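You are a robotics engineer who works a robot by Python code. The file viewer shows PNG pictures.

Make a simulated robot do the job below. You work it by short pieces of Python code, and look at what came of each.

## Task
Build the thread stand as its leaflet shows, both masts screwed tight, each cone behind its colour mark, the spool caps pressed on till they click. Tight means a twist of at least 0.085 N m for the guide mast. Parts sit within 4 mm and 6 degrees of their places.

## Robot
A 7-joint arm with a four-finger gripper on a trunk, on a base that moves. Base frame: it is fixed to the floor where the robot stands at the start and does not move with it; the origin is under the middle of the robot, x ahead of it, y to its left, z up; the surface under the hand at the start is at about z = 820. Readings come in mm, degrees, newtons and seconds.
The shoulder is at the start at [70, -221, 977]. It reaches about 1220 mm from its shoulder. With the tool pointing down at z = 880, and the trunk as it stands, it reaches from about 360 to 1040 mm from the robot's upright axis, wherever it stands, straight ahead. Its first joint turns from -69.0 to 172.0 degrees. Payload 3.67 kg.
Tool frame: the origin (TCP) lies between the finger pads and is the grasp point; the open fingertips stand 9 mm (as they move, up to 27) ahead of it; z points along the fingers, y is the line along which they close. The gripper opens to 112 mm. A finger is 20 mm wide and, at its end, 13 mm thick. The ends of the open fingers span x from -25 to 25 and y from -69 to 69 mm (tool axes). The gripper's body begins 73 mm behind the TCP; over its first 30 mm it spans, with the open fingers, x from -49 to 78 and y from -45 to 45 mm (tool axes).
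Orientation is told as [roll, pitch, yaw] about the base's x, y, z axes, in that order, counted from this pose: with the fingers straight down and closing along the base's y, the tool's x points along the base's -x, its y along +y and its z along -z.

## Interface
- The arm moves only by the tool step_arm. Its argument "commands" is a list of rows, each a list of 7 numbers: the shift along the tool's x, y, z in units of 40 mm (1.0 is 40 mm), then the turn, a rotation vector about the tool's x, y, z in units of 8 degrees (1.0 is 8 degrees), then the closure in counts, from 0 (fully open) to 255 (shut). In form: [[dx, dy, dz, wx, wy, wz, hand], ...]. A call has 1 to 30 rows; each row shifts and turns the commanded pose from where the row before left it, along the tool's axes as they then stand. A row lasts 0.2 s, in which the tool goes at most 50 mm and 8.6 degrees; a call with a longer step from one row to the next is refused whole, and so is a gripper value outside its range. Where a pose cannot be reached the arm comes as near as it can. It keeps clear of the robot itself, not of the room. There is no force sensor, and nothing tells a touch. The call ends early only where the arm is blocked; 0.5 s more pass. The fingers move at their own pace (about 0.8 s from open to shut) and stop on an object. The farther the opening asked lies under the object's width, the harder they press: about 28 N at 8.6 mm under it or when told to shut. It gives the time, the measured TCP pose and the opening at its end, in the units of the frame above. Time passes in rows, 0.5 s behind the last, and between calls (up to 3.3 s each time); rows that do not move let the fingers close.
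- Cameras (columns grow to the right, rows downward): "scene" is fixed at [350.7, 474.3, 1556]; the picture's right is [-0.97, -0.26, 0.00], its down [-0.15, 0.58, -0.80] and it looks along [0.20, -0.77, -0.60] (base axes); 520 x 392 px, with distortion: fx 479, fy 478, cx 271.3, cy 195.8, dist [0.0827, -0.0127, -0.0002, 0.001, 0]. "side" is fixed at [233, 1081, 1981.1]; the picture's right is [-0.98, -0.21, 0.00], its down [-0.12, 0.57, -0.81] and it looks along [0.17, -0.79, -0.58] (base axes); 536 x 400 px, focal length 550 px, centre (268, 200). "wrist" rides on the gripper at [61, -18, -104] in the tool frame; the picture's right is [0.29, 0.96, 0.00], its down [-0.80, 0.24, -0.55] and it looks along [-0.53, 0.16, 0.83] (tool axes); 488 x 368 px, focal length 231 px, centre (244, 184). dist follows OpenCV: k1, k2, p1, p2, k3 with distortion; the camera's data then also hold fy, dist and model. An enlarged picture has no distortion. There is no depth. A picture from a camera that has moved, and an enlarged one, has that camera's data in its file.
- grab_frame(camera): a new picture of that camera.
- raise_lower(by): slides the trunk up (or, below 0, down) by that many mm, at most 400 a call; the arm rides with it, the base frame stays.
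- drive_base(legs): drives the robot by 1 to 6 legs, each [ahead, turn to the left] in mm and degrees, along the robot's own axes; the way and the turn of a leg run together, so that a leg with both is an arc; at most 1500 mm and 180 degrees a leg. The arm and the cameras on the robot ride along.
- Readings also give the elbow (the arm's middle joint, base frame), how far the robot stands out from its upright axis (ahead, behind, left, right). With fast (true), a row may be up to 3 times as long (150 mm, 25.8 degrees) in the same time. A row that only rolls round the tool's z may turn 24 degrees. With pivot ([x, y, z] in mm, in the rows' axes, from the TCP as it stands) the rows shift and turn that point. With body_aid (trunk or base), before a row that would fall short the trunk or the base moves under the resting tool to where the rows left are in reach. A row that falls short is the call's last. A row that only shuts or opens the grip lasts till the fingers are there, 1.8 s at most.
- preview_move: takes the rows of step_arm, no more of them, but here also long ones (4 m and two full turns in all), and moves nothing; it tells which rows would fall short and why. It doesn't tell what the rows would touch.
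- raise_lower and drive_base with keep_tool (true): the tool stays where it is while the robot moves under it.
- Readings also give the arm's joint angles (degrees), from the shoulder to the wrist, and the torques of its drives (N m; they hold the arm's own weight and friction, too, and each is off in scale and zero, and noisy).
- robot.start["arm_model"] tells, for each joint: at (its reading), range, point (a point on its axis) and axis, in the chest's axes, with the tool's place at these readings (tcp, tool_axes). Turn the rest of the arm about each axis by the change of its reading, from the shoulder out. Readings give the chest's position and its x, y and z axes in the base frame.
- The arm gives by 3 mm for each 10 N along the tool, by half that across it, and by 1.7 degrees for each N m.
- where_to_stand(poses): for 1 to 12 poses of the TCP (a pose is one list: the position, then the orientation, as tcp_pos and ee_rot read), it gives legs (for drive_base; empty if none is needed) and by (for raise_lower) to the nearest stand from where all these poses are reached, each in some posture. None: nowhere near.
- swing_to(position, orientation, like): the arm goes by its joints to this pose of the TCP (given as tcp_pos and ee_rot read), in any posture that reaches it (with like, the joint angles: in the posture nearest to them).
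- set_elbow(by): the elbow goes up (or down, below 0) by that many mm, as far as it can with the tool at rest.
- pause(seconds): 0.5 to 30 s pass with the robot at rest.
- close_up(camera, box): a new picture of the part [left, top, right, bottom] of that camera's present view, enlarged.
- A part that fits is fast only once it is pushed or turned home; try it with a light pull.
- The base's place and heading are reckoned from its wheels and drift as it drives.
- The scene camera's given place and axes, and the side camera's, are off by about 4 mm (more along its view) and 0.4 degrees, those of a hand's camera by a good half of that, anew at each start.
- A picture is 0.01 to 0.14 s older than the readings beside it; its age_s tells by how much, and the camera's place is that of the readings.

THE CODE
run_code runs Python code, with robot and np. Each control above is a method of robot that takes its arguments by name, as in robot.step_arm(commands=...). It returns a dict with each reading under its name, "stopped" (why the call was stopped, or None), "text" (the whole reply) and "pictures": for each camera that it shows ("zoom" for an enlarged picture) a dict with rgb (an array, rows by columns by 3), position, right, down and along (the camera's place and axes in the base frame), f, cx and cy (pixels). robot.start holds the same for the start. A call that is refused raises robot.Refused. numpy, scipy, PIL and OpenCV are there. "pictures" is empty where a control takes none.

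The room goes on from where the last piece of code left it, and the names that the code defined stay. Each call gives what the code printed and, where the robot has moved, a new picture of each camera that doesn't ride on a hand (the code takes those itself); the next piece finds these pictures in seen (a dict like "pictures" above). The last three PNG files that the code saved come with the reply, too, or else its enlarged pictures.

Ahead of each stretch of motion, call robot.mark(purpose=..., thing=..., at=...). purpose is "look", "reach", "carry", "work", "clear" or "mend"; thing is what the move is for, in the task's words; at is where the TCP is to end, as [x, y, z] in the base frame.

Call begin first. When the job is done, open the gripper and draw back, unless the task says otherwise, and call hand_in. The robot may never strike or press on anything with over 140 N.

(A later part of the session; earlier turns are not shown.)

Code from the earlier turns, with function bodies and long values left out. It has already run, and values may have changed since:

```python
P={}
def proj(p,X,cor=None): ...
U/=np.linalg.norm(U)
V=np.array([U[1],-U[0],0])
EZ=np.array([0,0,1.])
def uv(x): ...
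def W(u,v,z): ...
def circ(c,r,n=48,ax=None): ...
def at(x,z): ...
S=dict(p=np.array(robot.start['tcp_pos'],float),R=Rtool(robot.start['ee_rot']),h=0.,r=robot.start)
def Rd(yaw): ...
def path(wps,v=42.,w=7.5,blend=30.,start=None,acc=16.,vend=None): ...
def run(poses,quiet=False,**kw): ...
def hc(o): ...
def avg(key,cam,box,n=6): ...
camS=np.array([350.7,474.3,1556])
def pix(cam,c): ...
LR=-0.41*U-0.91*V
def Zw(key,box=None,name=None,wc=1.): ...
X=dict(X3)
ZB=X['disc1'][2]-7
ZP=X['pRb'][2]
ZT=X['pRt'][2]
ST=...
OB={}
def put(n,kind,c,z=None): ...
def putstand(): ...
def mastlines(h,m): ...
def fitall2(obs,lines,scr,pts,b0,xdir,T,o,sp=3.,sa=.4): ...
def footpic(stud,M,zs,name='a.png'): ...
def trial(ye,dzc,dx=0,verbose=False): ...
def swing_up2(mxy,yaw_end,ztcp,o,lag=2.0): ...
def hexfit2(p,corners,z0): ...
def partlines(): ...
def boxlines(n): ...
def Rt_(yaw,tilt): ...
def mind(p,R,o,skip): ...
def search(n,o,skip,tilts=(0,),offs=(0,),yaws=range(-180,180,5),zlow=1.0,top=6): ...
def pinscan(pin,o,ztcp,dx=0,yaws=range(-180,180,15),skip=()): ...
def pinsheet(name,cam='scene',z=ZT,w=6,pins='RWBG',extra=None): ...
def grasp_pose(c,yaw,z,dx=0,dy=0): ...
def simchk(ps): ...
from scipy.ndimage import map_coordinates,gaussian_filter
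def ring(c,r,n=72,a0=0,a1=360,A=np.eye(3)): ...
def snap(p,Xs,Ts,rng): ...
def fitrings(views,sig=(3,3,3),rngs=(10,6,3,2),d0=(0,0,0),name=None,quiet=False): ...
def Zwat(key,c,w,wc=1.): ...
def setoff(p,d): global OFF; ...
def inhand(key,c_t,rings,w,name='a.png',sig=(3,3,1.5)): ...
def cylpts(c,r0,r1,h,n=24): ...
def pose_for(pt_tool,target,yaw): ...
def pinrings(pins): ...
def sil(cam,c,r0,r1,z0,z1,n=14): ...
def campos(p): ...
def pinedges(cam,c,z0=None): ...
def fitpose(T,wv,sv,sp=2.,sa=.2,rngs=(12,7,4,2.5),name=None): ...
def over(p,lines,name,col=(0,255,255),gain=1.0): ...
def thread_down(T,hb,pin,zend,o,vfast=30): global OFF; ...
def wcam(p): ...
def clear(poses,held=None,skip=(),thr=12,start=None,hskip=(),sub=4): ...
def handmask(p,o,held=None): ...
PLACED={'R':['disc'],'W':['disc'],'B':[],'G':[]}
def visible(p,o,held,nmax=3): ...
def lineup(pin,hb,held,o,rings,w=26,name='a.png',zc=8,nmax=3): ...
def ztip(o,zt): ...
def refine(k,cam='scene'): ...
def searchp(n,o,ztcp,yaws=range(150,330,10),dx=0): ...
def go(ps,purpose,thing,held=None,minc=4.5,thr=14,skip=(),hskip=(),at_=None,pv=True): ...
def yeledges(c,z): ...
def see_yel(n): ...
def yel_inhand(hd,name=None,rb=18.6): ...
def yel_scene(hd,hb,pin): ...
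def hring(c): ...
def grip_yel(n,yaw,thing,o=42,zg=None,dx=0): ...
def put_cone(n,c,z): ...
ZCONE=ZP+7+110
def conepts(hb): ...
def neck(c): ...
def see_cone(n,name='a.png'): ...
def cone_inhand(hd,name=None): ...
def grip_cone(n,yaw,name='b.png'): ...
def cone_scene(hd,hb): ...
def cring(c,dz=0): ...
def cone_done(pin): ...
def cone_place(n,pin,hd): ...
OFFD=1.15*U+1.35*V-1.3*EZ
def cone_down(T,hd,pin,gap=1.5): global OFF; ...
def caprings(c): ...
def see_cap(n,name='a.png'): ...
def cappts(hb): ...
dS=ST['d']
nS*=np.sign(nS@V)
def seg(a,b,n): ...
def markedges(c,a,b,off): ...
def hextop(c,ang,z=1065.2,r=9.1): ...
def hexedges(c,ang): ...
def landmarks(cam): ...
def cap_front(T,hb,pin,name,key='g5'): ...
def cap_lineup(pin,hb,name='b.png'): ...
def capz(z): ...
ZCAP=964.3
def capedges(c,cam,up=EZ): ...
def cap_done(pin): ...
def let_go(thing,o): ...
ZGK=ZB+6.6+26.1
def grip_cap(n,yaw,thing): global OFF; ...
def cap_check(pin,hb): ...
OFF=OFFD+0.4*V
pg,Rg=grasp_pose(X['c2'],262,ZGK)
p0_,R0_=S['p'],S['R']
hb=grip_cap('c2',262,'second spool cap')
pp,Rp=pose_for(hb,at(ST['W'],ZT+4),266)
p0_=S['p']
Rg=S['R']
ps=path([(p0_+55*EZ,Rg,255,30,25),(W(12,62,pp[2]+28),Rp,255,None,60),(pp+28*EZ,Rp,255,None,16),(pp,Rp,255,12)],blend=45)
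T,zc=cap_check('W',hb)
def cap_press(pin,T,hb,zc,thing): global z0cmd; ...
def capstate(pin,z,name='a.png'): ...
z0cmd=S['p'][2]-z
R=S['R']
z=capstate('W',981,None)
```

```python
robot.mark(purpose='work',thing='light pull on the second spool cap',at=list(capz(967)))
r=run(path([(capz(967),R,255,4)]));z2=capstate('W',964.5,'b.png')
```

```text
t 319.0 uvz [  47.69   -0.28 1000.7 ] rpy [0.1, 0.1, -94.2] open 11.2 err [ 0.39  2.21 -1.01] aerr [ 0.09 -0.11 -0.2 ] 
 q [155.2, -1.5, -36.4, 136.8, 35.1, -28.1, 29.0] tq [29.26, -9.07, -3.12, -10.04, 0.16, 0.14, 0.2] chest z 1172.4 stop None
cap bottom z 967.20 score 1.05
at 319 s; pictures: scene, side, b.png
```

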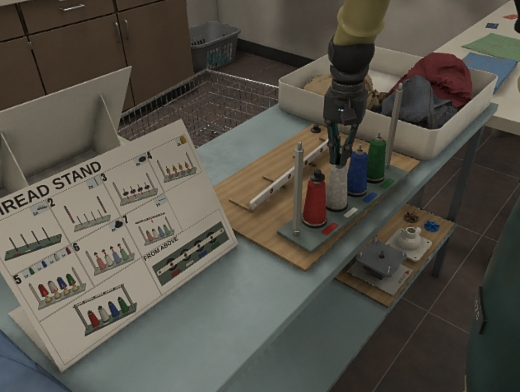

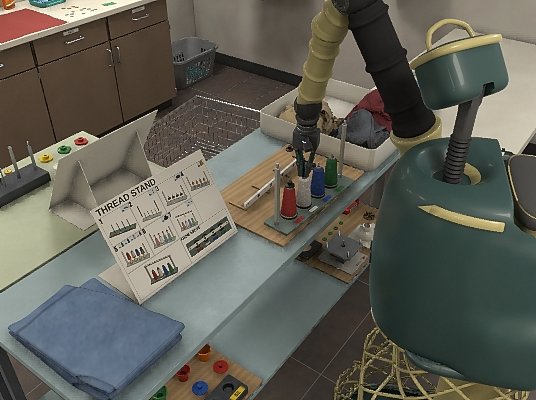

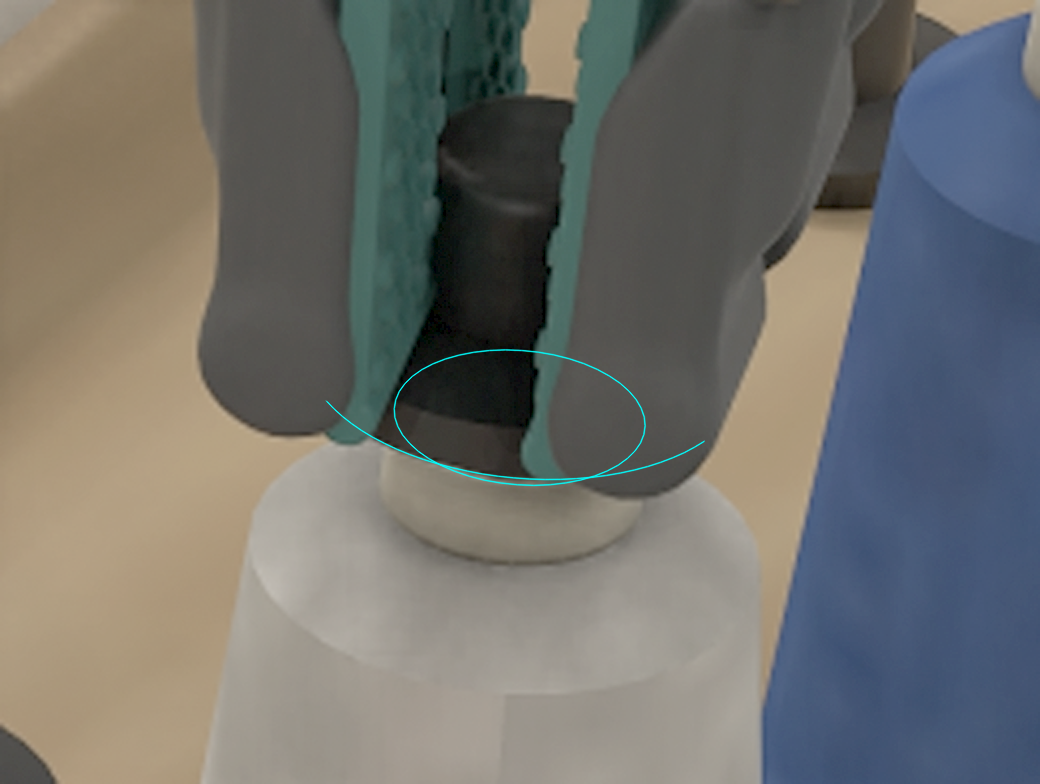

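```python
robot.mark(purpose='mend',thing='lift the second spool cap clear and press it home again',at=list(capz(956)))
r=run(path([(capz(982),R,255,7)]),quiet=True)
r=run(path([(capz(978),R,255,4,0),(capz(973),R,255,3,0),(capz(956),R,255,3.5)]));z1=capstate('W',964.5,'a.png')
robot.mark(purpose='work',thing='light pull on the second spool cap',at=list(capz(965.4)))
r=run([(capz(z),R,255) for z in (958,961,963.3,964.6,965.2,965.4)]);z2=capstate('W',964.5,'b.png')
```

```text
t 321.6 uvz [ 47.89  -0.81 997.  ] rpy [0.2, 0.1, -94.2] open 11.2 err [0.59 1.68 6.29] aerr [ 0.09 -0.21 -0.2 ] 
 q [154.9, -1.0, -36.1, 136.9, 35.3, -27.2, 28.9] tq [22.64, -5.52, -0.34, -6.45, 0.3, -0.19, 0.25] chest z 1171.8 stop None
cap bottom z 964.25 score 1.00
t 322.9 uvz [ 47.8   -0.76 997.  ] rpy [0.1, 0.1, -94.1] open 11.2 err [ 0.5   1.72 -3.11] aerr [ 0.09 -0.11 -0.1 ] 
 q [155.1, -1.1, -36.2, 137.0, 35.2, -27.4, 28.9] tq [32.01, -11.37, -3.15, -11.35, 0.19, 0.27, 0.24] chest z 1170.9 stop None
cap bottom z 964.30 score 0.96
at 323 s; pictures: scene, side, a.png, b.png
```

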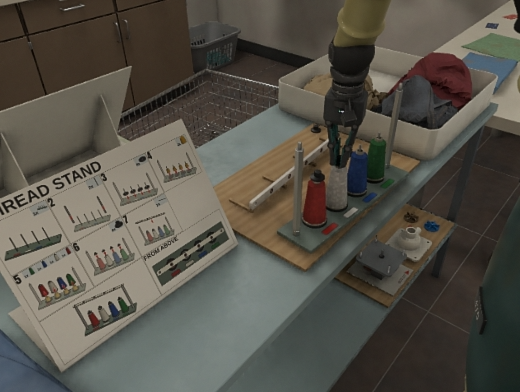

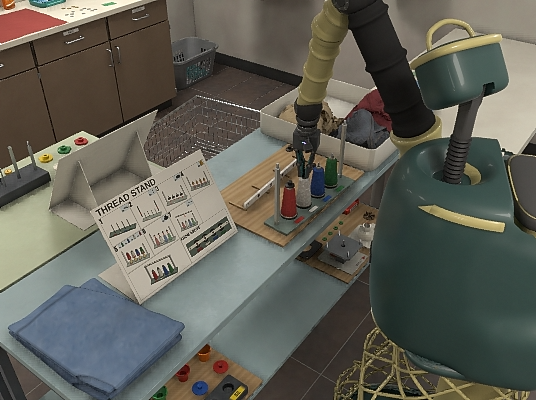

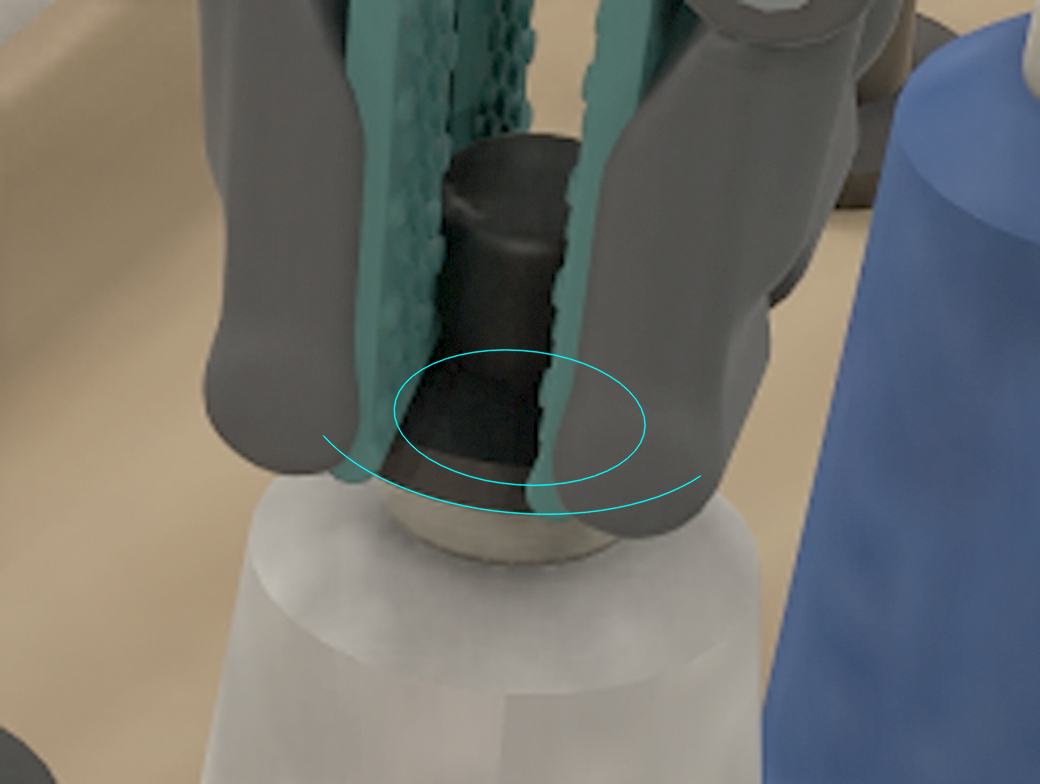

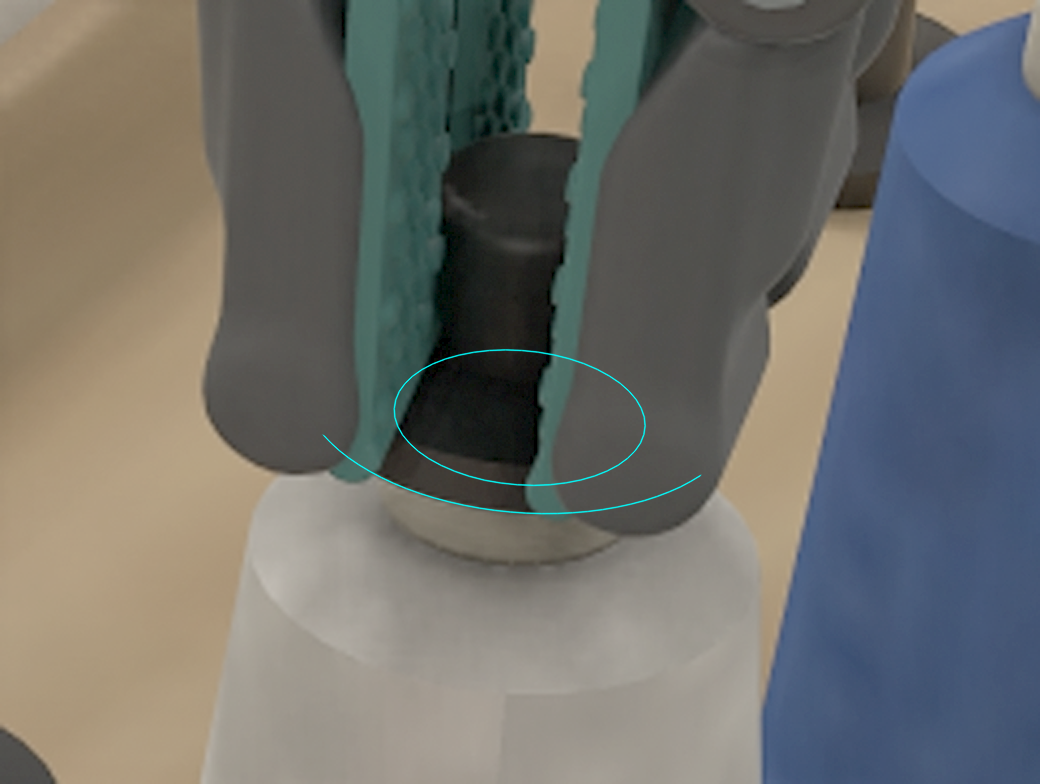

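```python
let_go('second spool cap',28);cap_done('W')
refine('c3');refine('cN')
OFF=OFFD+0.7*U-0.5*V
pg,Rg=grasp_pose(X['c3'],258,ZGK);p0_,R0_=S['p'],S['R']
ps=path([(p0_+26*EZ,R0_,hc(28),None,10),(W(5,70,1022),R0_,hc(32),None,50),(pg+95*EZ+14*U-10*V,Rg,hc(32),None,40),(pg+18*EZ,Rg,hc(32),24,0)],blend=30)
r=go(ps,'reach','third spool cap',at_=pg,minc=2)
hb=grip_cap('c3',258,'third spool cap')
pp,Rp=pose_for(hb,at(ST['B'],ZT+4),270);p0_=S['p'];Rg=S['R']
ps=path([(p0_+55*EZ+3*U,Rg,255,30,25),(W(-70,60,pp[2]+28),Rp,255,None,60),(pp+28*EZ,Rp,255,None,16),(pp,Rp,255,12)],blend=45)
r=go(ps,'carry','third spool cap onto the blue pin',held=(cappts(hb),12.1),minc=3)
T=cap_lineup('B',hb);zc=capstate('B',980.5,'c.png')
```

```text
c3 shift uvz [0.29 0.35 0.  ] inliers 31 of 60
cN shift uvz [0.07 0.12 0.  ] inliers 14 of 60
near: h-capW:6.1@0 h-pinW:10.9@0 h-c3:11.1@15 h-coneW:13.0@0
n 16 qmin [129.  -4. -49.  87.  28. -46.  29.] qmax [157.  29. -37. 137.  34. -29.  31.] end (array([129.,  29., -46.,  87.,  30., -43.,  30.]), 'elbow', array([   1.,    9., 1433.]), 'LOS', [197, 193]) lowest elbow 1433
t 327.9 uvz [-246.45  260.68  881.1 ] rpy [0.1, 0.0, -102.1] open 31.4 err [ 0.52  2.07 -2.28] aerr [-0.02 -0.1  -0.1 ] 
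 q [129.3, 29.0, -45.2, 86.8, 29.5, -42.9, 30.5] tq [39.94, -26.64, -5.73, -12.61, 0.0, 0.11, 0.28] chest z 1171.2 stop None
shift uvz [ 0.21 -0.19  0.82] inliers 80 of 84
OFF uvz [ 0.82  1.7  -3.21]
near: h-board:6.1@2
t 329.3 uvz [-244.75  259.59  864.6 ] rpy [0.0, 0.1, -102.1] open 11.3 err [ 1.2   1.83 -1.74] aerr [ 0.1  -0.02 -0.1 ] 
 q [128.2, 29.7, -44.2, 86.8, 29.7, -41.8, 30.4] tq [40.14, -25.65, -5.45, -11.78, -0.08, -0.08, 0.26] chest z 1172.3 stop None
near: p-board:3.4@0 p-pinB:9.3@14 h-board:10.2@0 h-pinB:11.7@14
n 15 qmin [129.   1. -49.  87.  26. -45.  21.] qmax [159.  29. -45. 135.  29. -29.  31.] end (array([158.,   4., -45., 135.,  28., -29.,  21.]), 'elbow', array([ 139., -204., 1641.]), 'LOS', [195, 190]) lowest elbow 1431
t 332.7 uvz [ -32.57   -5.45 1015.4 ] rpy [0.1, 0.0, -90.1] open 11.3 err [0.44 1.65 0.21] aerr [-0.  -0.1 -0.1] 
 q [157.6, 3.8, -45.2, 135.2, 28.1, -29.0, 21.2] tq [27.83, -15.49, -2.85, -9.91, 0.01, 0.08, 0.3] chest z 1171.3 stop None
landmarks ['capW', 'markB', 'markG']
pose shift uvz [ 0.24 -0.06 -0.15] rot [-0.36 -0.24  0.02] [(54, 54), (12, 21), (18, 22)]
hole - pin [-0.08  0.27  4.41] true-cmd [ 1.19  1.39 -0.89]
cap bottom z 981.45 score 1.16
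at 333 s; pictures: scene, side, a.png, b.png, c.png
```

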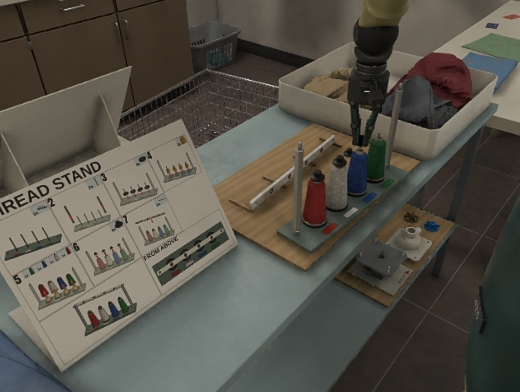

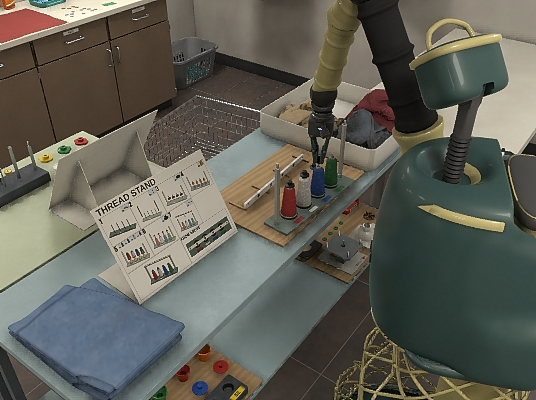

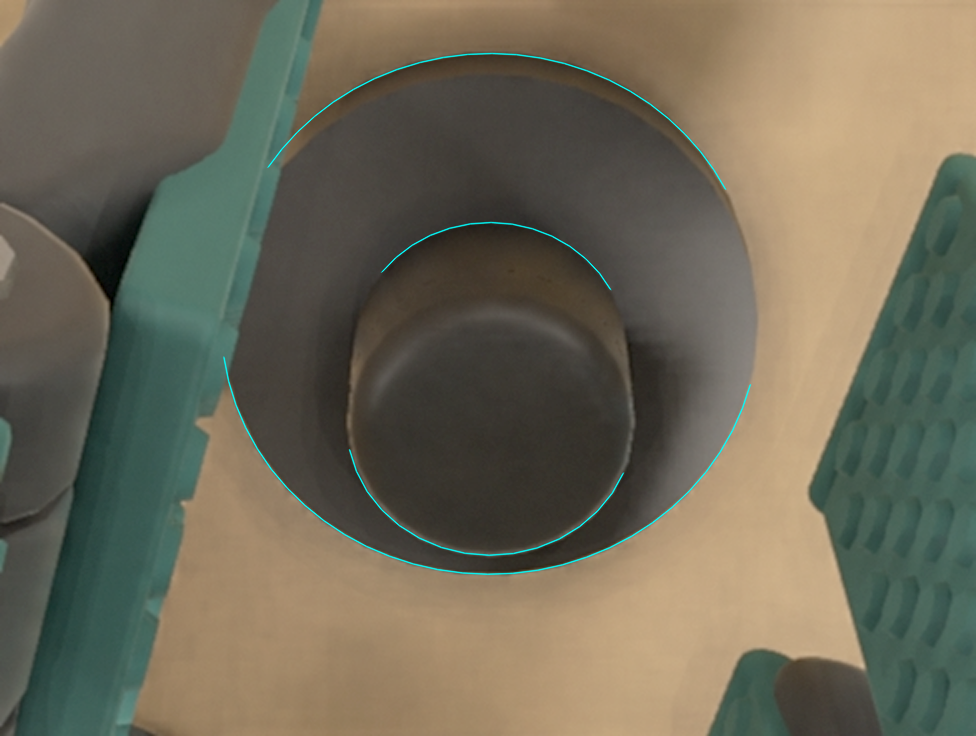

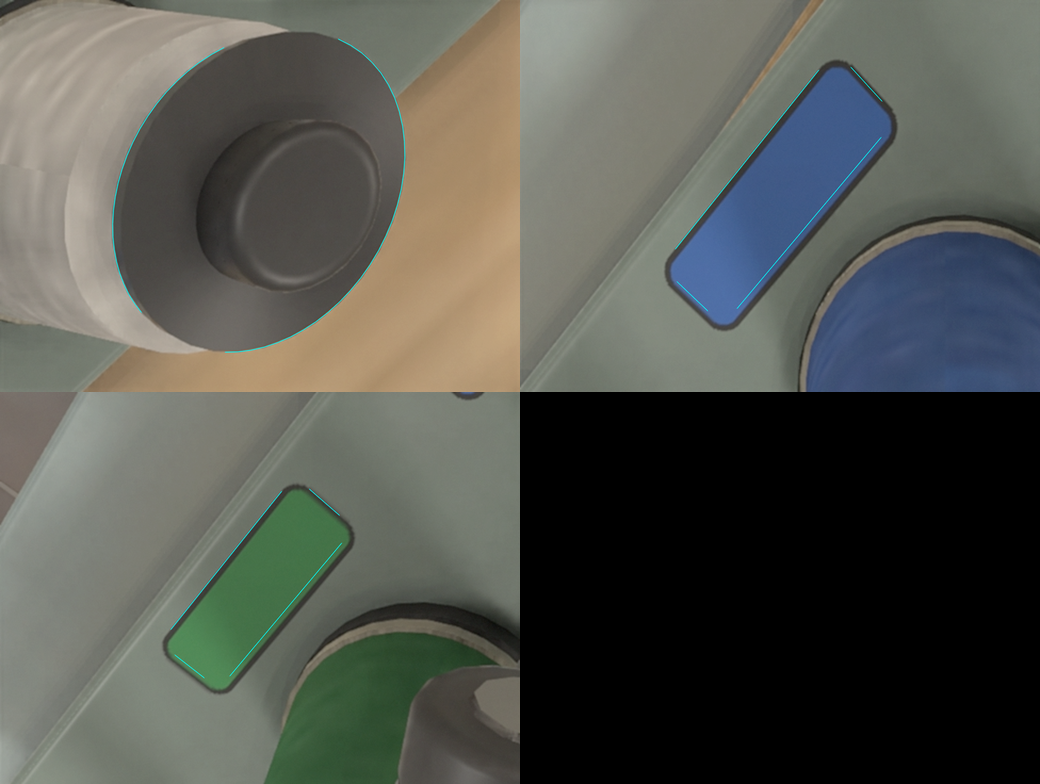

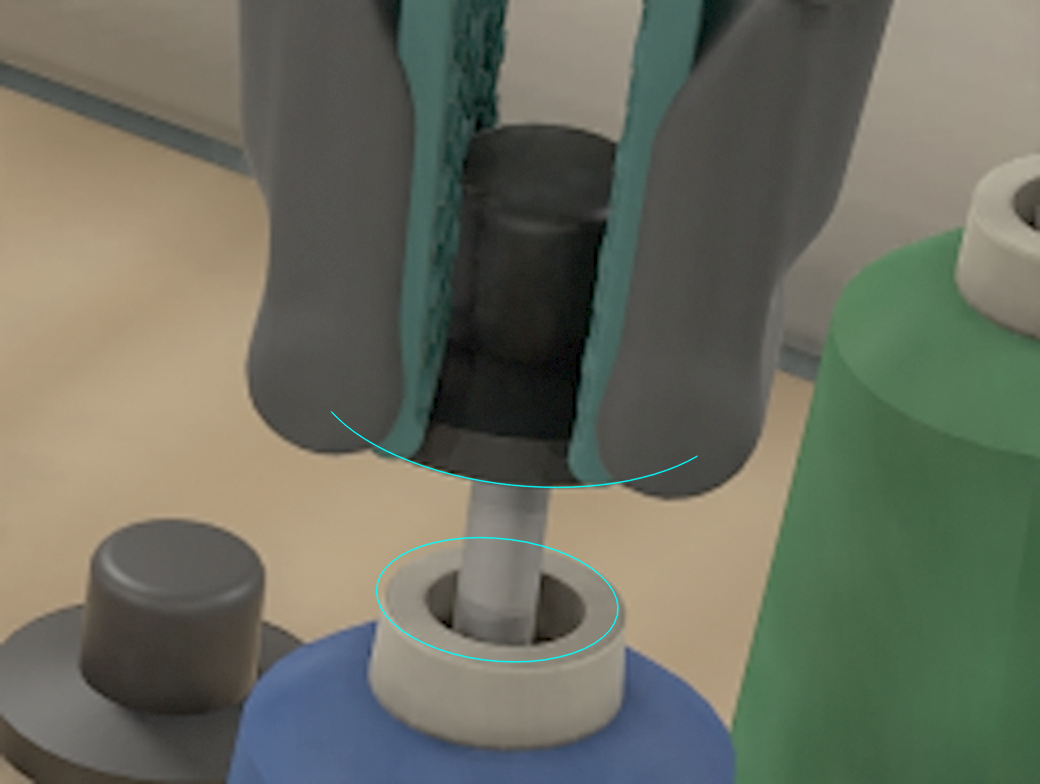

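```python
def cap_press(pin,e,zc,thing):
    global z0cmd
    z0cmd=S['p'][2]-zc;R=S['R']
    robot.mark(purpose='work',thing='press the '+thing+' on',at=list(capz(956)+e))
    r=run(path([(capz(978.5)+e,R,255,2.5,0),(capz(973)+e,R,255,3)]));z=capstate(pin,973,None);assert abs(z-973)<1.8
    r=run(path([(capz(956),R,255,3.5)]));z1=capstate(pin,964.5,'a.png');assert z1<964.8
    zp=965.4-max(0,(z-973)*.5)
    robot.mark(purpose='work',thing='light pull on the '+thing,at=list(capz(zp)))
    r=run([(capz(z_+zp-965.4),R,255) for z_ in (958,961,963.3,964.6,965.2,965.4)]);z2=capstate(pin,964.5,'b.png');return z1,z2
z1,z2=cap_press('B',0.35*LR,zc,'third spool cap')
```

```text
t 334.0 uvz [ -31.97   -5.83 1005.6 ] rpy [0.1, 0.0, -90.1] open 11.3 err [ 1.18  1.59 -1.14] aerr [-0.  -0.1 -0.1] 
 q [157.1, 4.8, -44.8, 135.3, 28.3, -27.7, 21.0] tq [27.41, -15.18, -3.22, -9.68, -0.09, 0.28, 0.22] chest z 1171.3 stop None
cap bottom z 973.35 score 0.82
t 335.1 uvz [-32.39  -5.53 997.9 ] rpy [0.1, -0.2, -90.0] open 11.3 err [0.76 1.89 8.16] aerr [-0.2 -0.1  0. ] 
 q [156.4, 5.9, -44.2, 135.4, 28.7, -26.2, 20.8] tq [18.97, -7.87, -0.69, -4.5, 0.09, 0.31, 0.22] chest z 1172.7 stop None
cap bottom z 964.25 score 0.83
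t 336.4 uvz [-32.57  -5.45 998.  ] rpy [0.1, 0.0, -90.0] open 11.3 err [ 0.58  1.97 -0.97] aerr [-0.  -0.1  0. ] 
 q [156.6, 5.7, -44.3, 135.4, 28.6, -26.5, 20.8] tq [28.96, -17.4, -3.98, -10.72, -0.13, 0.57, 0.25] chest z 1172.5 stop None
cap bottom z 964.30 score 0.80
at 336 s; pictures: scene, side, a.png, b.png
```

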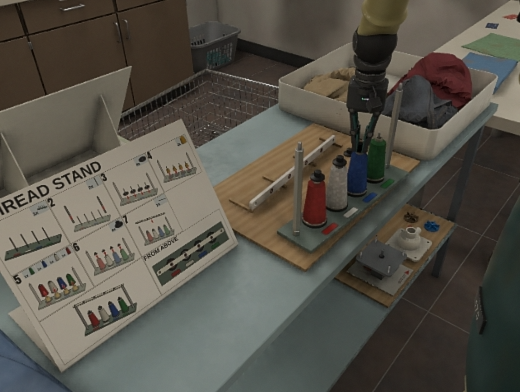

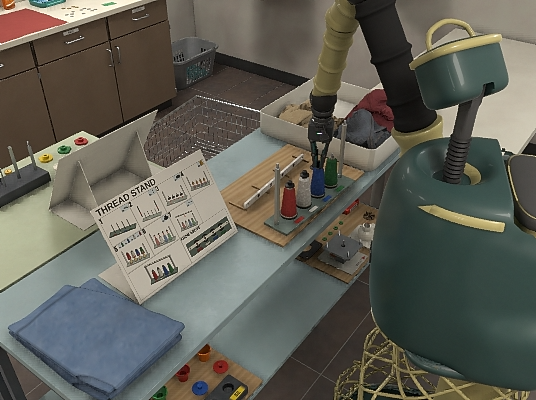

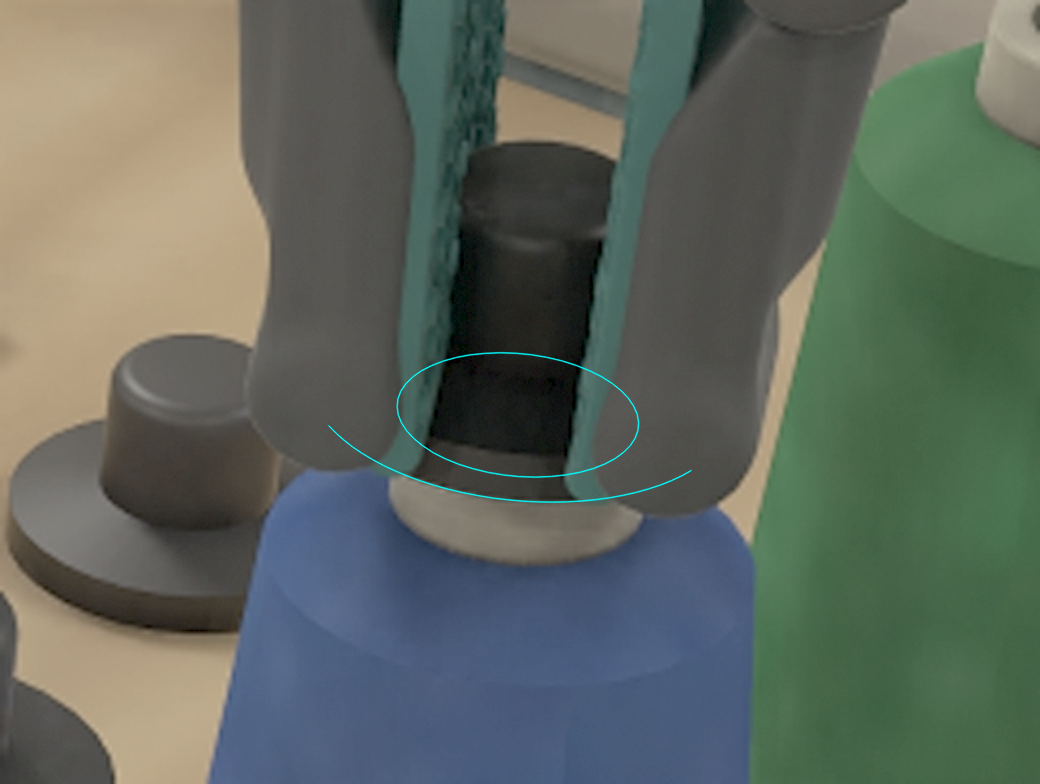

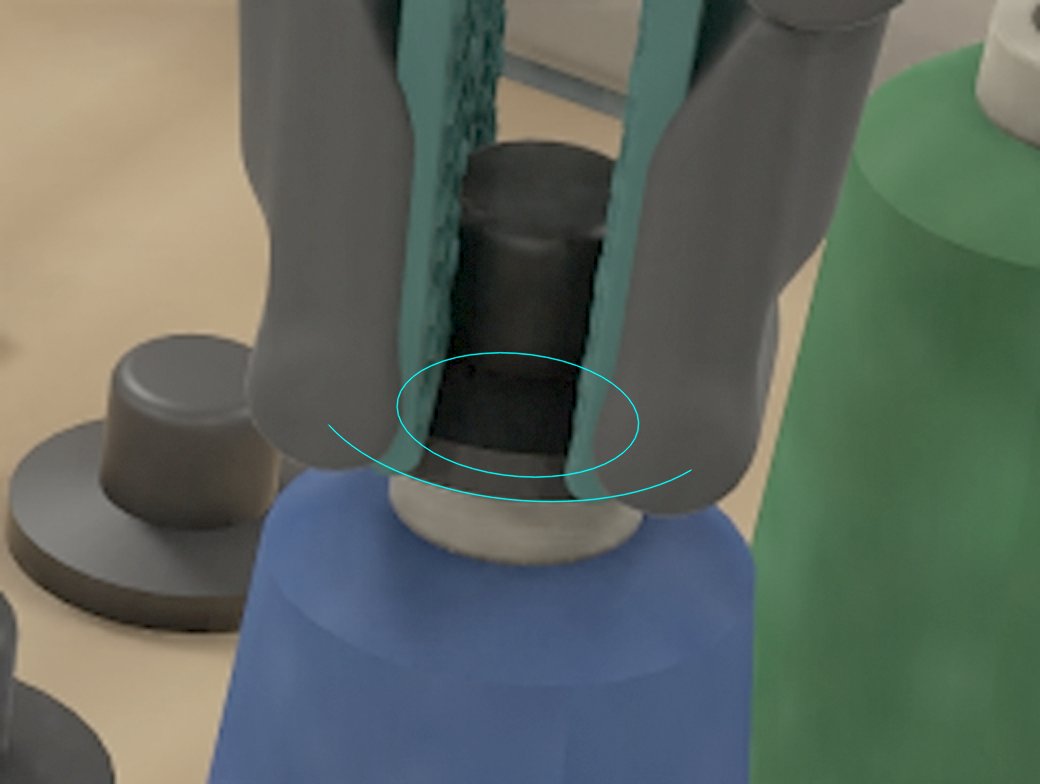

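```python
let_go('third spool cap',28);cap_done('B')
searchp('cN',32,ZGK,yaws=range(270,320,5));pinscan('G',28,996,0,yaws=range(255,300,5),skip=['coneG'])
OFF=OFFD+0.3*U-0.3*V
pg,Rg=grasp_pose(X['cN'],288,ZGK);p0_,R0_=S['p'],S['R']
ps=path([(p0_+26*EZ,R0_,hc(28),None,10),(W(-62,72,1024),Rd(276),hc(32),None,40),(pg+100*EZ+10*U,Rg,hc(32),None,40),(pg+18*EZ,Rg,hc(32),24,0)],blend=30)
r=go(ps,'reach','fourth spool cap',at_=pg,minc=2)
hb=grip_cap('cN',288,'fourth spool cap')
pp,Rp=pose_for(hb,at(ST['G'],ZT+4),279);p0_=S['p'];Rg=S['R']
ps=path([(p0_+55*EZ+3*U,Rg,255,30,25),(W(-118,72,pp[2]+24),Rp,255,None,45),(pp+28*EZ+2*U,Rp,255,None,16),(pp,Rp,255,12)],blend=45)
r=go(ps,'carry','fourth spool cap onto the green pin',held=(cappts(hb),12.1),minc=3)
T=cap_lineup('G',hb);zc=capstate('G',980.5,'c.png')
```

```text
cN 270:4(rest-208) 275:6(rest-208) 280:8(rest-208) 285:10 290:11 295:13 300:15 305:18 310:19 315:18
G 0 255:5 260:4 265:2 270:3 275:5 280:9 285:10 290:7 295:5
near: h-capB:5.1@0 h-cN:11.1@11 h-pinB:11.3@0 h-coneB:12.1@0
n 12 qmin [146.   3. -49. 113.  16. -34.   5.] qmax [158.  29. -45. 135.  28. -25.  21.] end (array([146.,  29., -46., 113.,  17., -25.,   5.]), 'elbow', array([ -37.,  -73., 1524.]), 'LOS', [193, 189]) lowest elbow 1524
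t 339.9 uvz [-190.98  107.31  882.7 ] rpy [-0.3, 0.1, -72.2] open 31.7 err [ 0.53  1.16 -0.68] aerr [ 0.    0.32 -0.2 ] 
 q [145.7, 28.9, -45.6, 112.4, 16.3, -25.4, 5.5] tq [30.87, -29.21, -1.67, -9.48, -0.06, 0.09, 0.24] chest z 1172.7 stop None
shift uvz [-0.75 -1.03  0.  ] inliers 72 of 84
OFF uvz [ 1.57  2.17 -1.16]
near: h-board:6.1@2 h-rest-208:10.6@2
t 341.3 uvz [-191.25  107.21  864.6 ] rpy [0.3, 0.3, -72.2] open 11.7 err [ 0.39  2.18 -0.71] aerr [ 0.38 -0.19 -0.2 ] 
 q [144.9, 30.7, -44.7, 112.2, 16.4, -23.7, 5.1] tq [31.71, -30.15, -1.37, -9.02, -0.02, -0.06, 0.27] chest z 1172.7 stop None
near: p-board:2.2@0 h-board:9.0@0 p-pinG:9.3@11 h-rest-208:11.0@0 h-pinG:11.7@11
n 12 qmin [145.   8. -53. 113.  16. -35.   5.] qmax [161.  30. -45. 132.  20. -24.  14.] end (array([160.,  11., -53., 132.,  19., -29.,  11.]), 'elbow', array([  67., -203., 1640.]), 'LOS', [197, 192]) lowest elbow 1519
t 344.1 uvz [-111.14  -11.27 1013.4 ] rpy [-0.1, 0.0, -80.9] open 11.7 err [ 1.7   0.98 -1.79] aerr [-0.02  0.1   0.1 ] 
 q [159.7, 10.8, -52.2, 131.8, 19.9, -28.9, 10.8] tq [24.93, -21.57, -2.08, -10.7, 0.02, 0.04, 0.22] chest z 1172.6 stop None
landmarks ['capB', 'markB', 'markG']
pose shift uvz [ 0.44 -0.4  -1.2 ] rot [ 0.24  0.06 -0.59] [(54, 54), (19, 22), (15, 18)]
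hole - pin [ 0.55 -0.48  2.01] true-cmd [ 1.59  1.01 -3.29]
cap bottom z 979.35 score 1.06
at 344 s; pictures: scene, side, a.png, b.png, c.png
```

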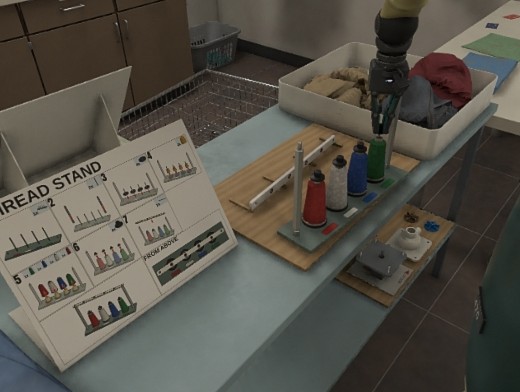

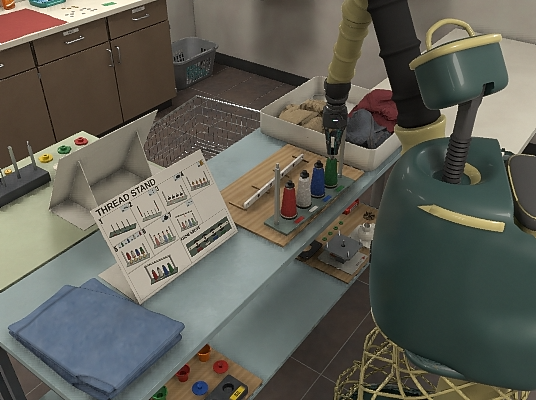

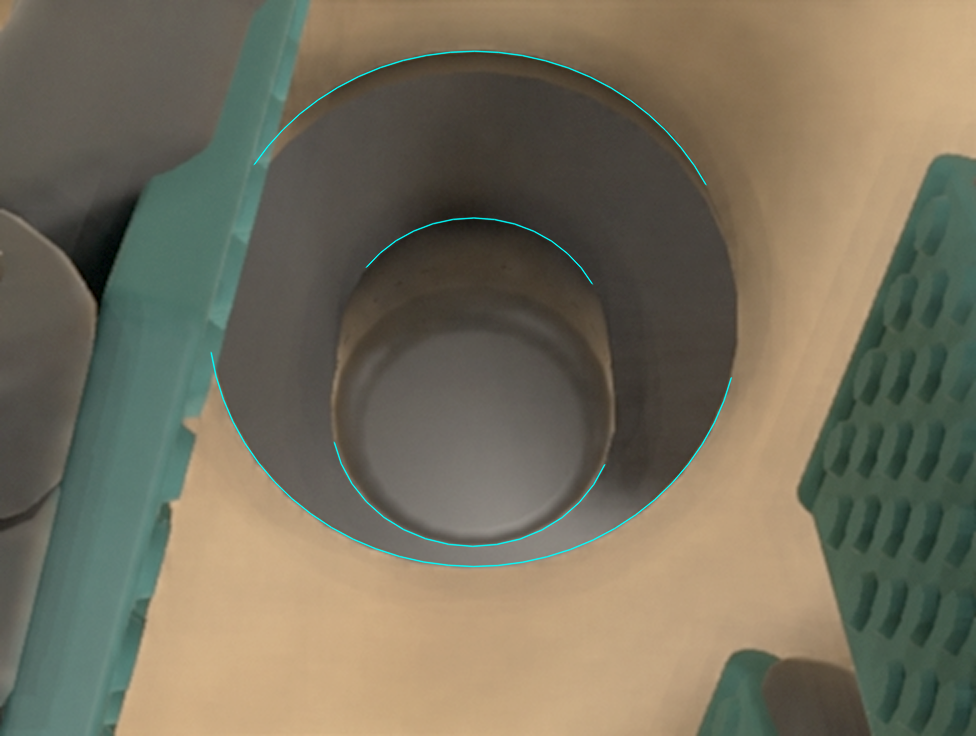

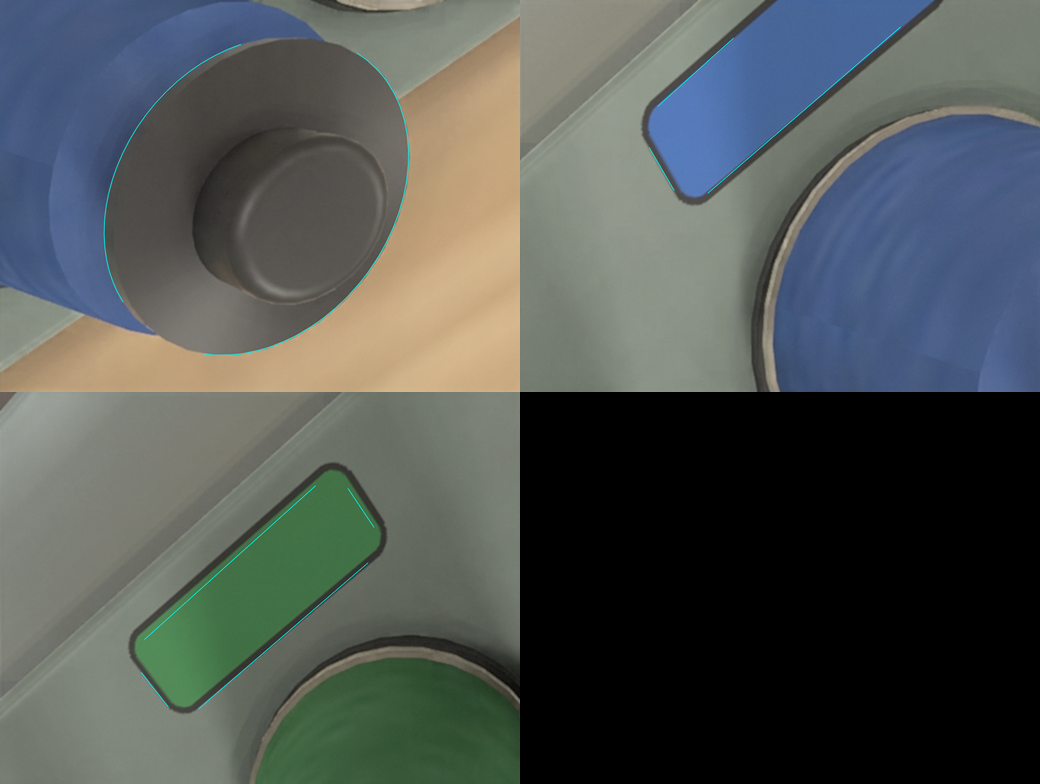

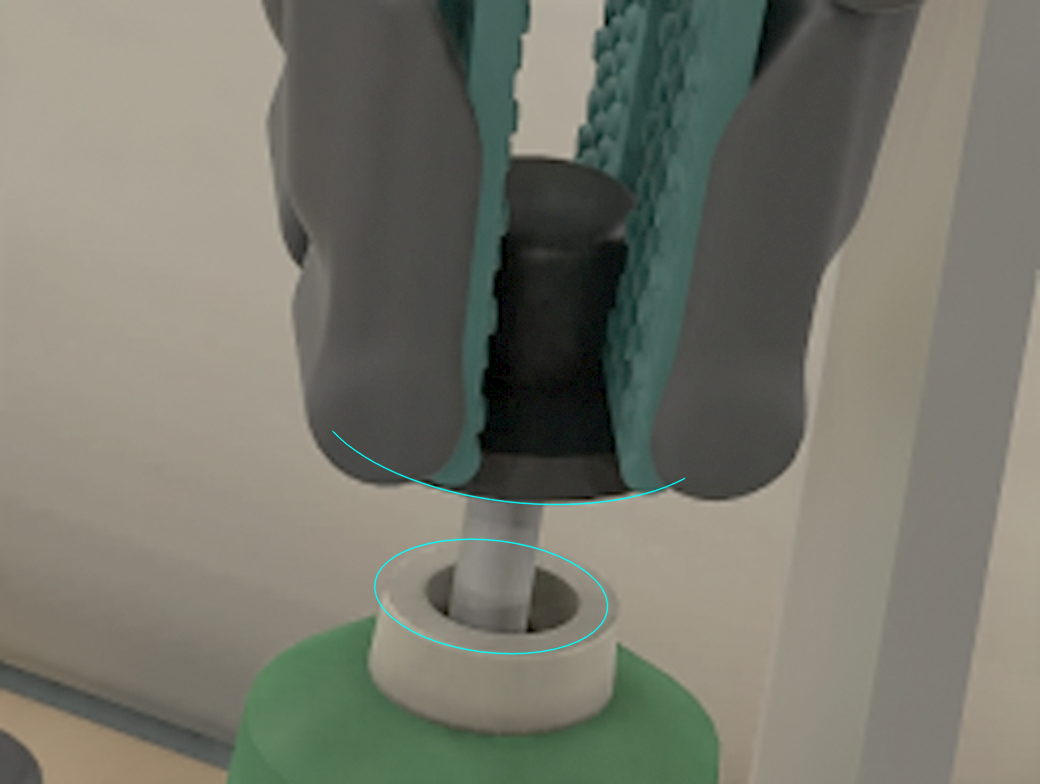

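```python
def markedges(c,a,b,off):
    m=at(ST[c]-off*nS,ZP);L=[]
    for da in (0,1.15):
        L+=[seg(m+s*(b+da)*nS-(a-4)*dS,m+s*(b+da)*nS+(a-4)*dS,10) for s in (1,-1)]+[seg(m+s*(a+da)*dS-(b-3.5)*nS,m+s*(a+da)*dS+(b-3.5)*nS,5) for s in (1,-1)]
    return L
p=Zw('g4',None);wv=visible(p,12,cappts(hb),4)
T=fitpose(p['T'],wv,[],name='b.png',sa=.1,sp=1.2,rngs=(14,8,3,1.5,1.5))
print('hole - pin',np.round(uv(T[0]+T[1]@hb)-uv(at(ST['G'],ZT)),2))
Tn=(at(ST['G'],979.35+32.7),S['R'])
L=[Tn[0]+np.array([[25,s*6.1,26],[25,s*6.1,0]])@Tn[1].T for s in (1,-1)]+[circ(at(ST['G'],979.35+17.3),7.5),circ(at(ST['G'],979.5),15.9)]
over(P['g5'],L,'a.png',gain=1.8)
```

```text
landmarks ['capB', 'markB', 'markG']
pose shift uvz [ 0.51  0.39 -0.86] rot [0.06 0.12 0.01] [(54, 54), (23, 28), (60, 60)]
hole - pin [0.52 0.32 2.35]
at 344 s; pictures: b.png, a.png
```

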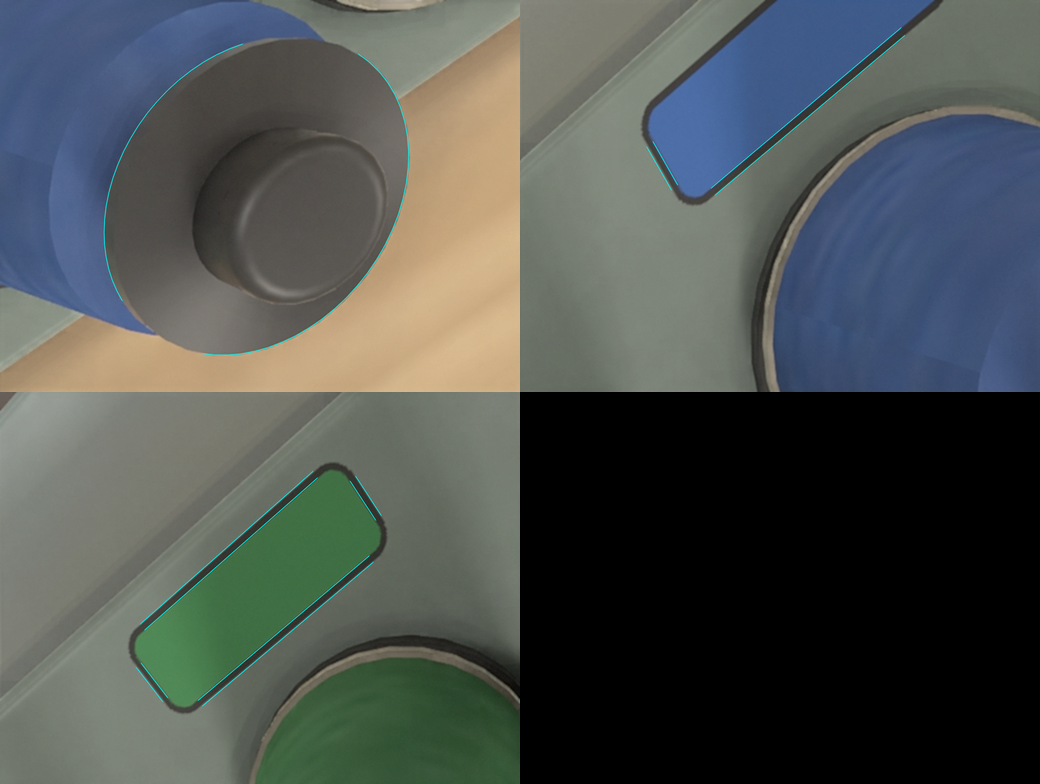

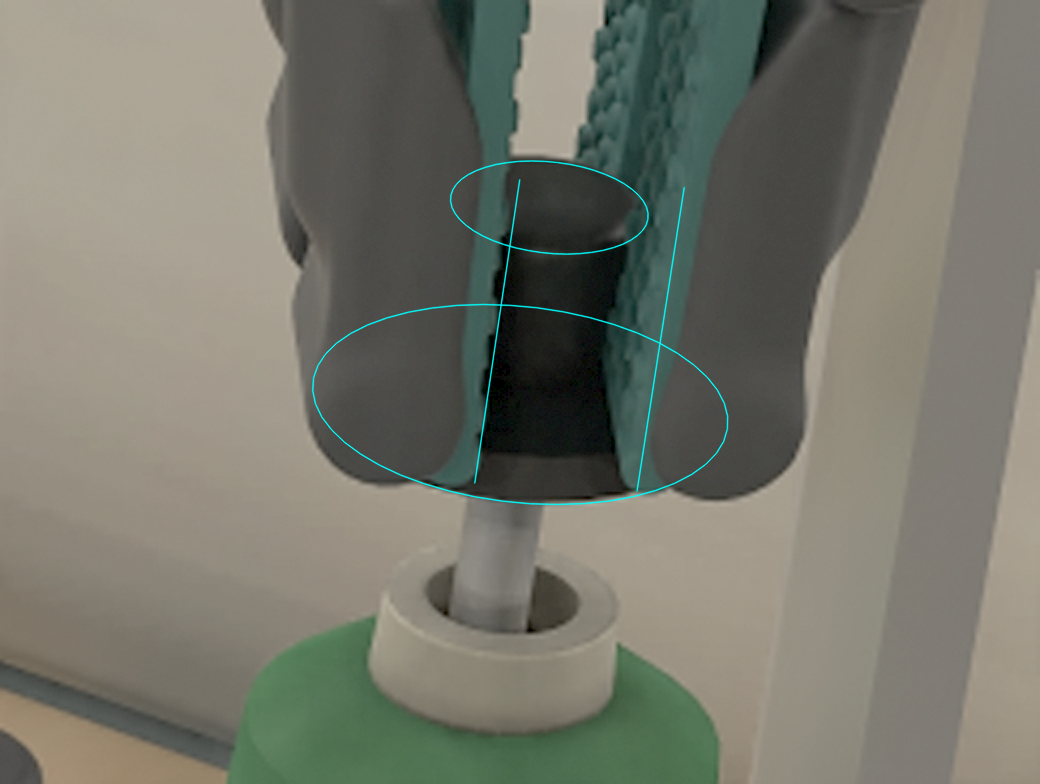

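```python
z1,z2=cap_press('G',-0.5*U-0.35*V,979.55,'fourth spool cap')
```

```text
t 345.0 uvz [-112.26  -12.3  1006.7 ] rpy [-0.1, -0.1, -81.3] open 11.7 err [ 1.08  0.29 -1.94] aerr [-0.11  0.08 -0.3 ] 
 q [159.4, 11.4, -52.1, 131.9, 20.2, -28.1, 10.9] tq [24.5, -21.45, -2.09, -9.83, -0.13, -0.01, 0.25] chest z 1172.5 stop None
cap bottom z 974.20 score 0.80
t 346.2 uvz [-111.8   -11.52  997.2 ] rpy [0.0, -0.1, -81.3] open 11.7 err [1.54 1.07 5.56] aerr [-0.1  -0.02 -0.3 ] 
 q [158.8, 12.6, -51.6, 131.9, 20.4, -26.7, 10.7] tq [17.2, -14.4, -0.83, -5.83, -0.11, 0.36, 0.27] chest z 1172.0 stop None
cap bottom z 964.20 score 0.63
t 347.5 uvz [-111.89  -11.48  997.3 ] rpy [0.1, 0.1, -81.3] open 11.7 err [ 1.45  1.11 -3.14] aerr [ 0.11 -0.08 -0.3 ] 
 q [159.1, 12.5, -51.7, 132.1, 20.4, -26.8, 10.7] tq [25.66, -23.76, -3.0, -11.97, -0.24, 0.55, 0.25] chest z 1171.1 stop None
cap bottom z 964.25 score 0.71
at 348 s; pictures: scene, side, a.png, b.png
```

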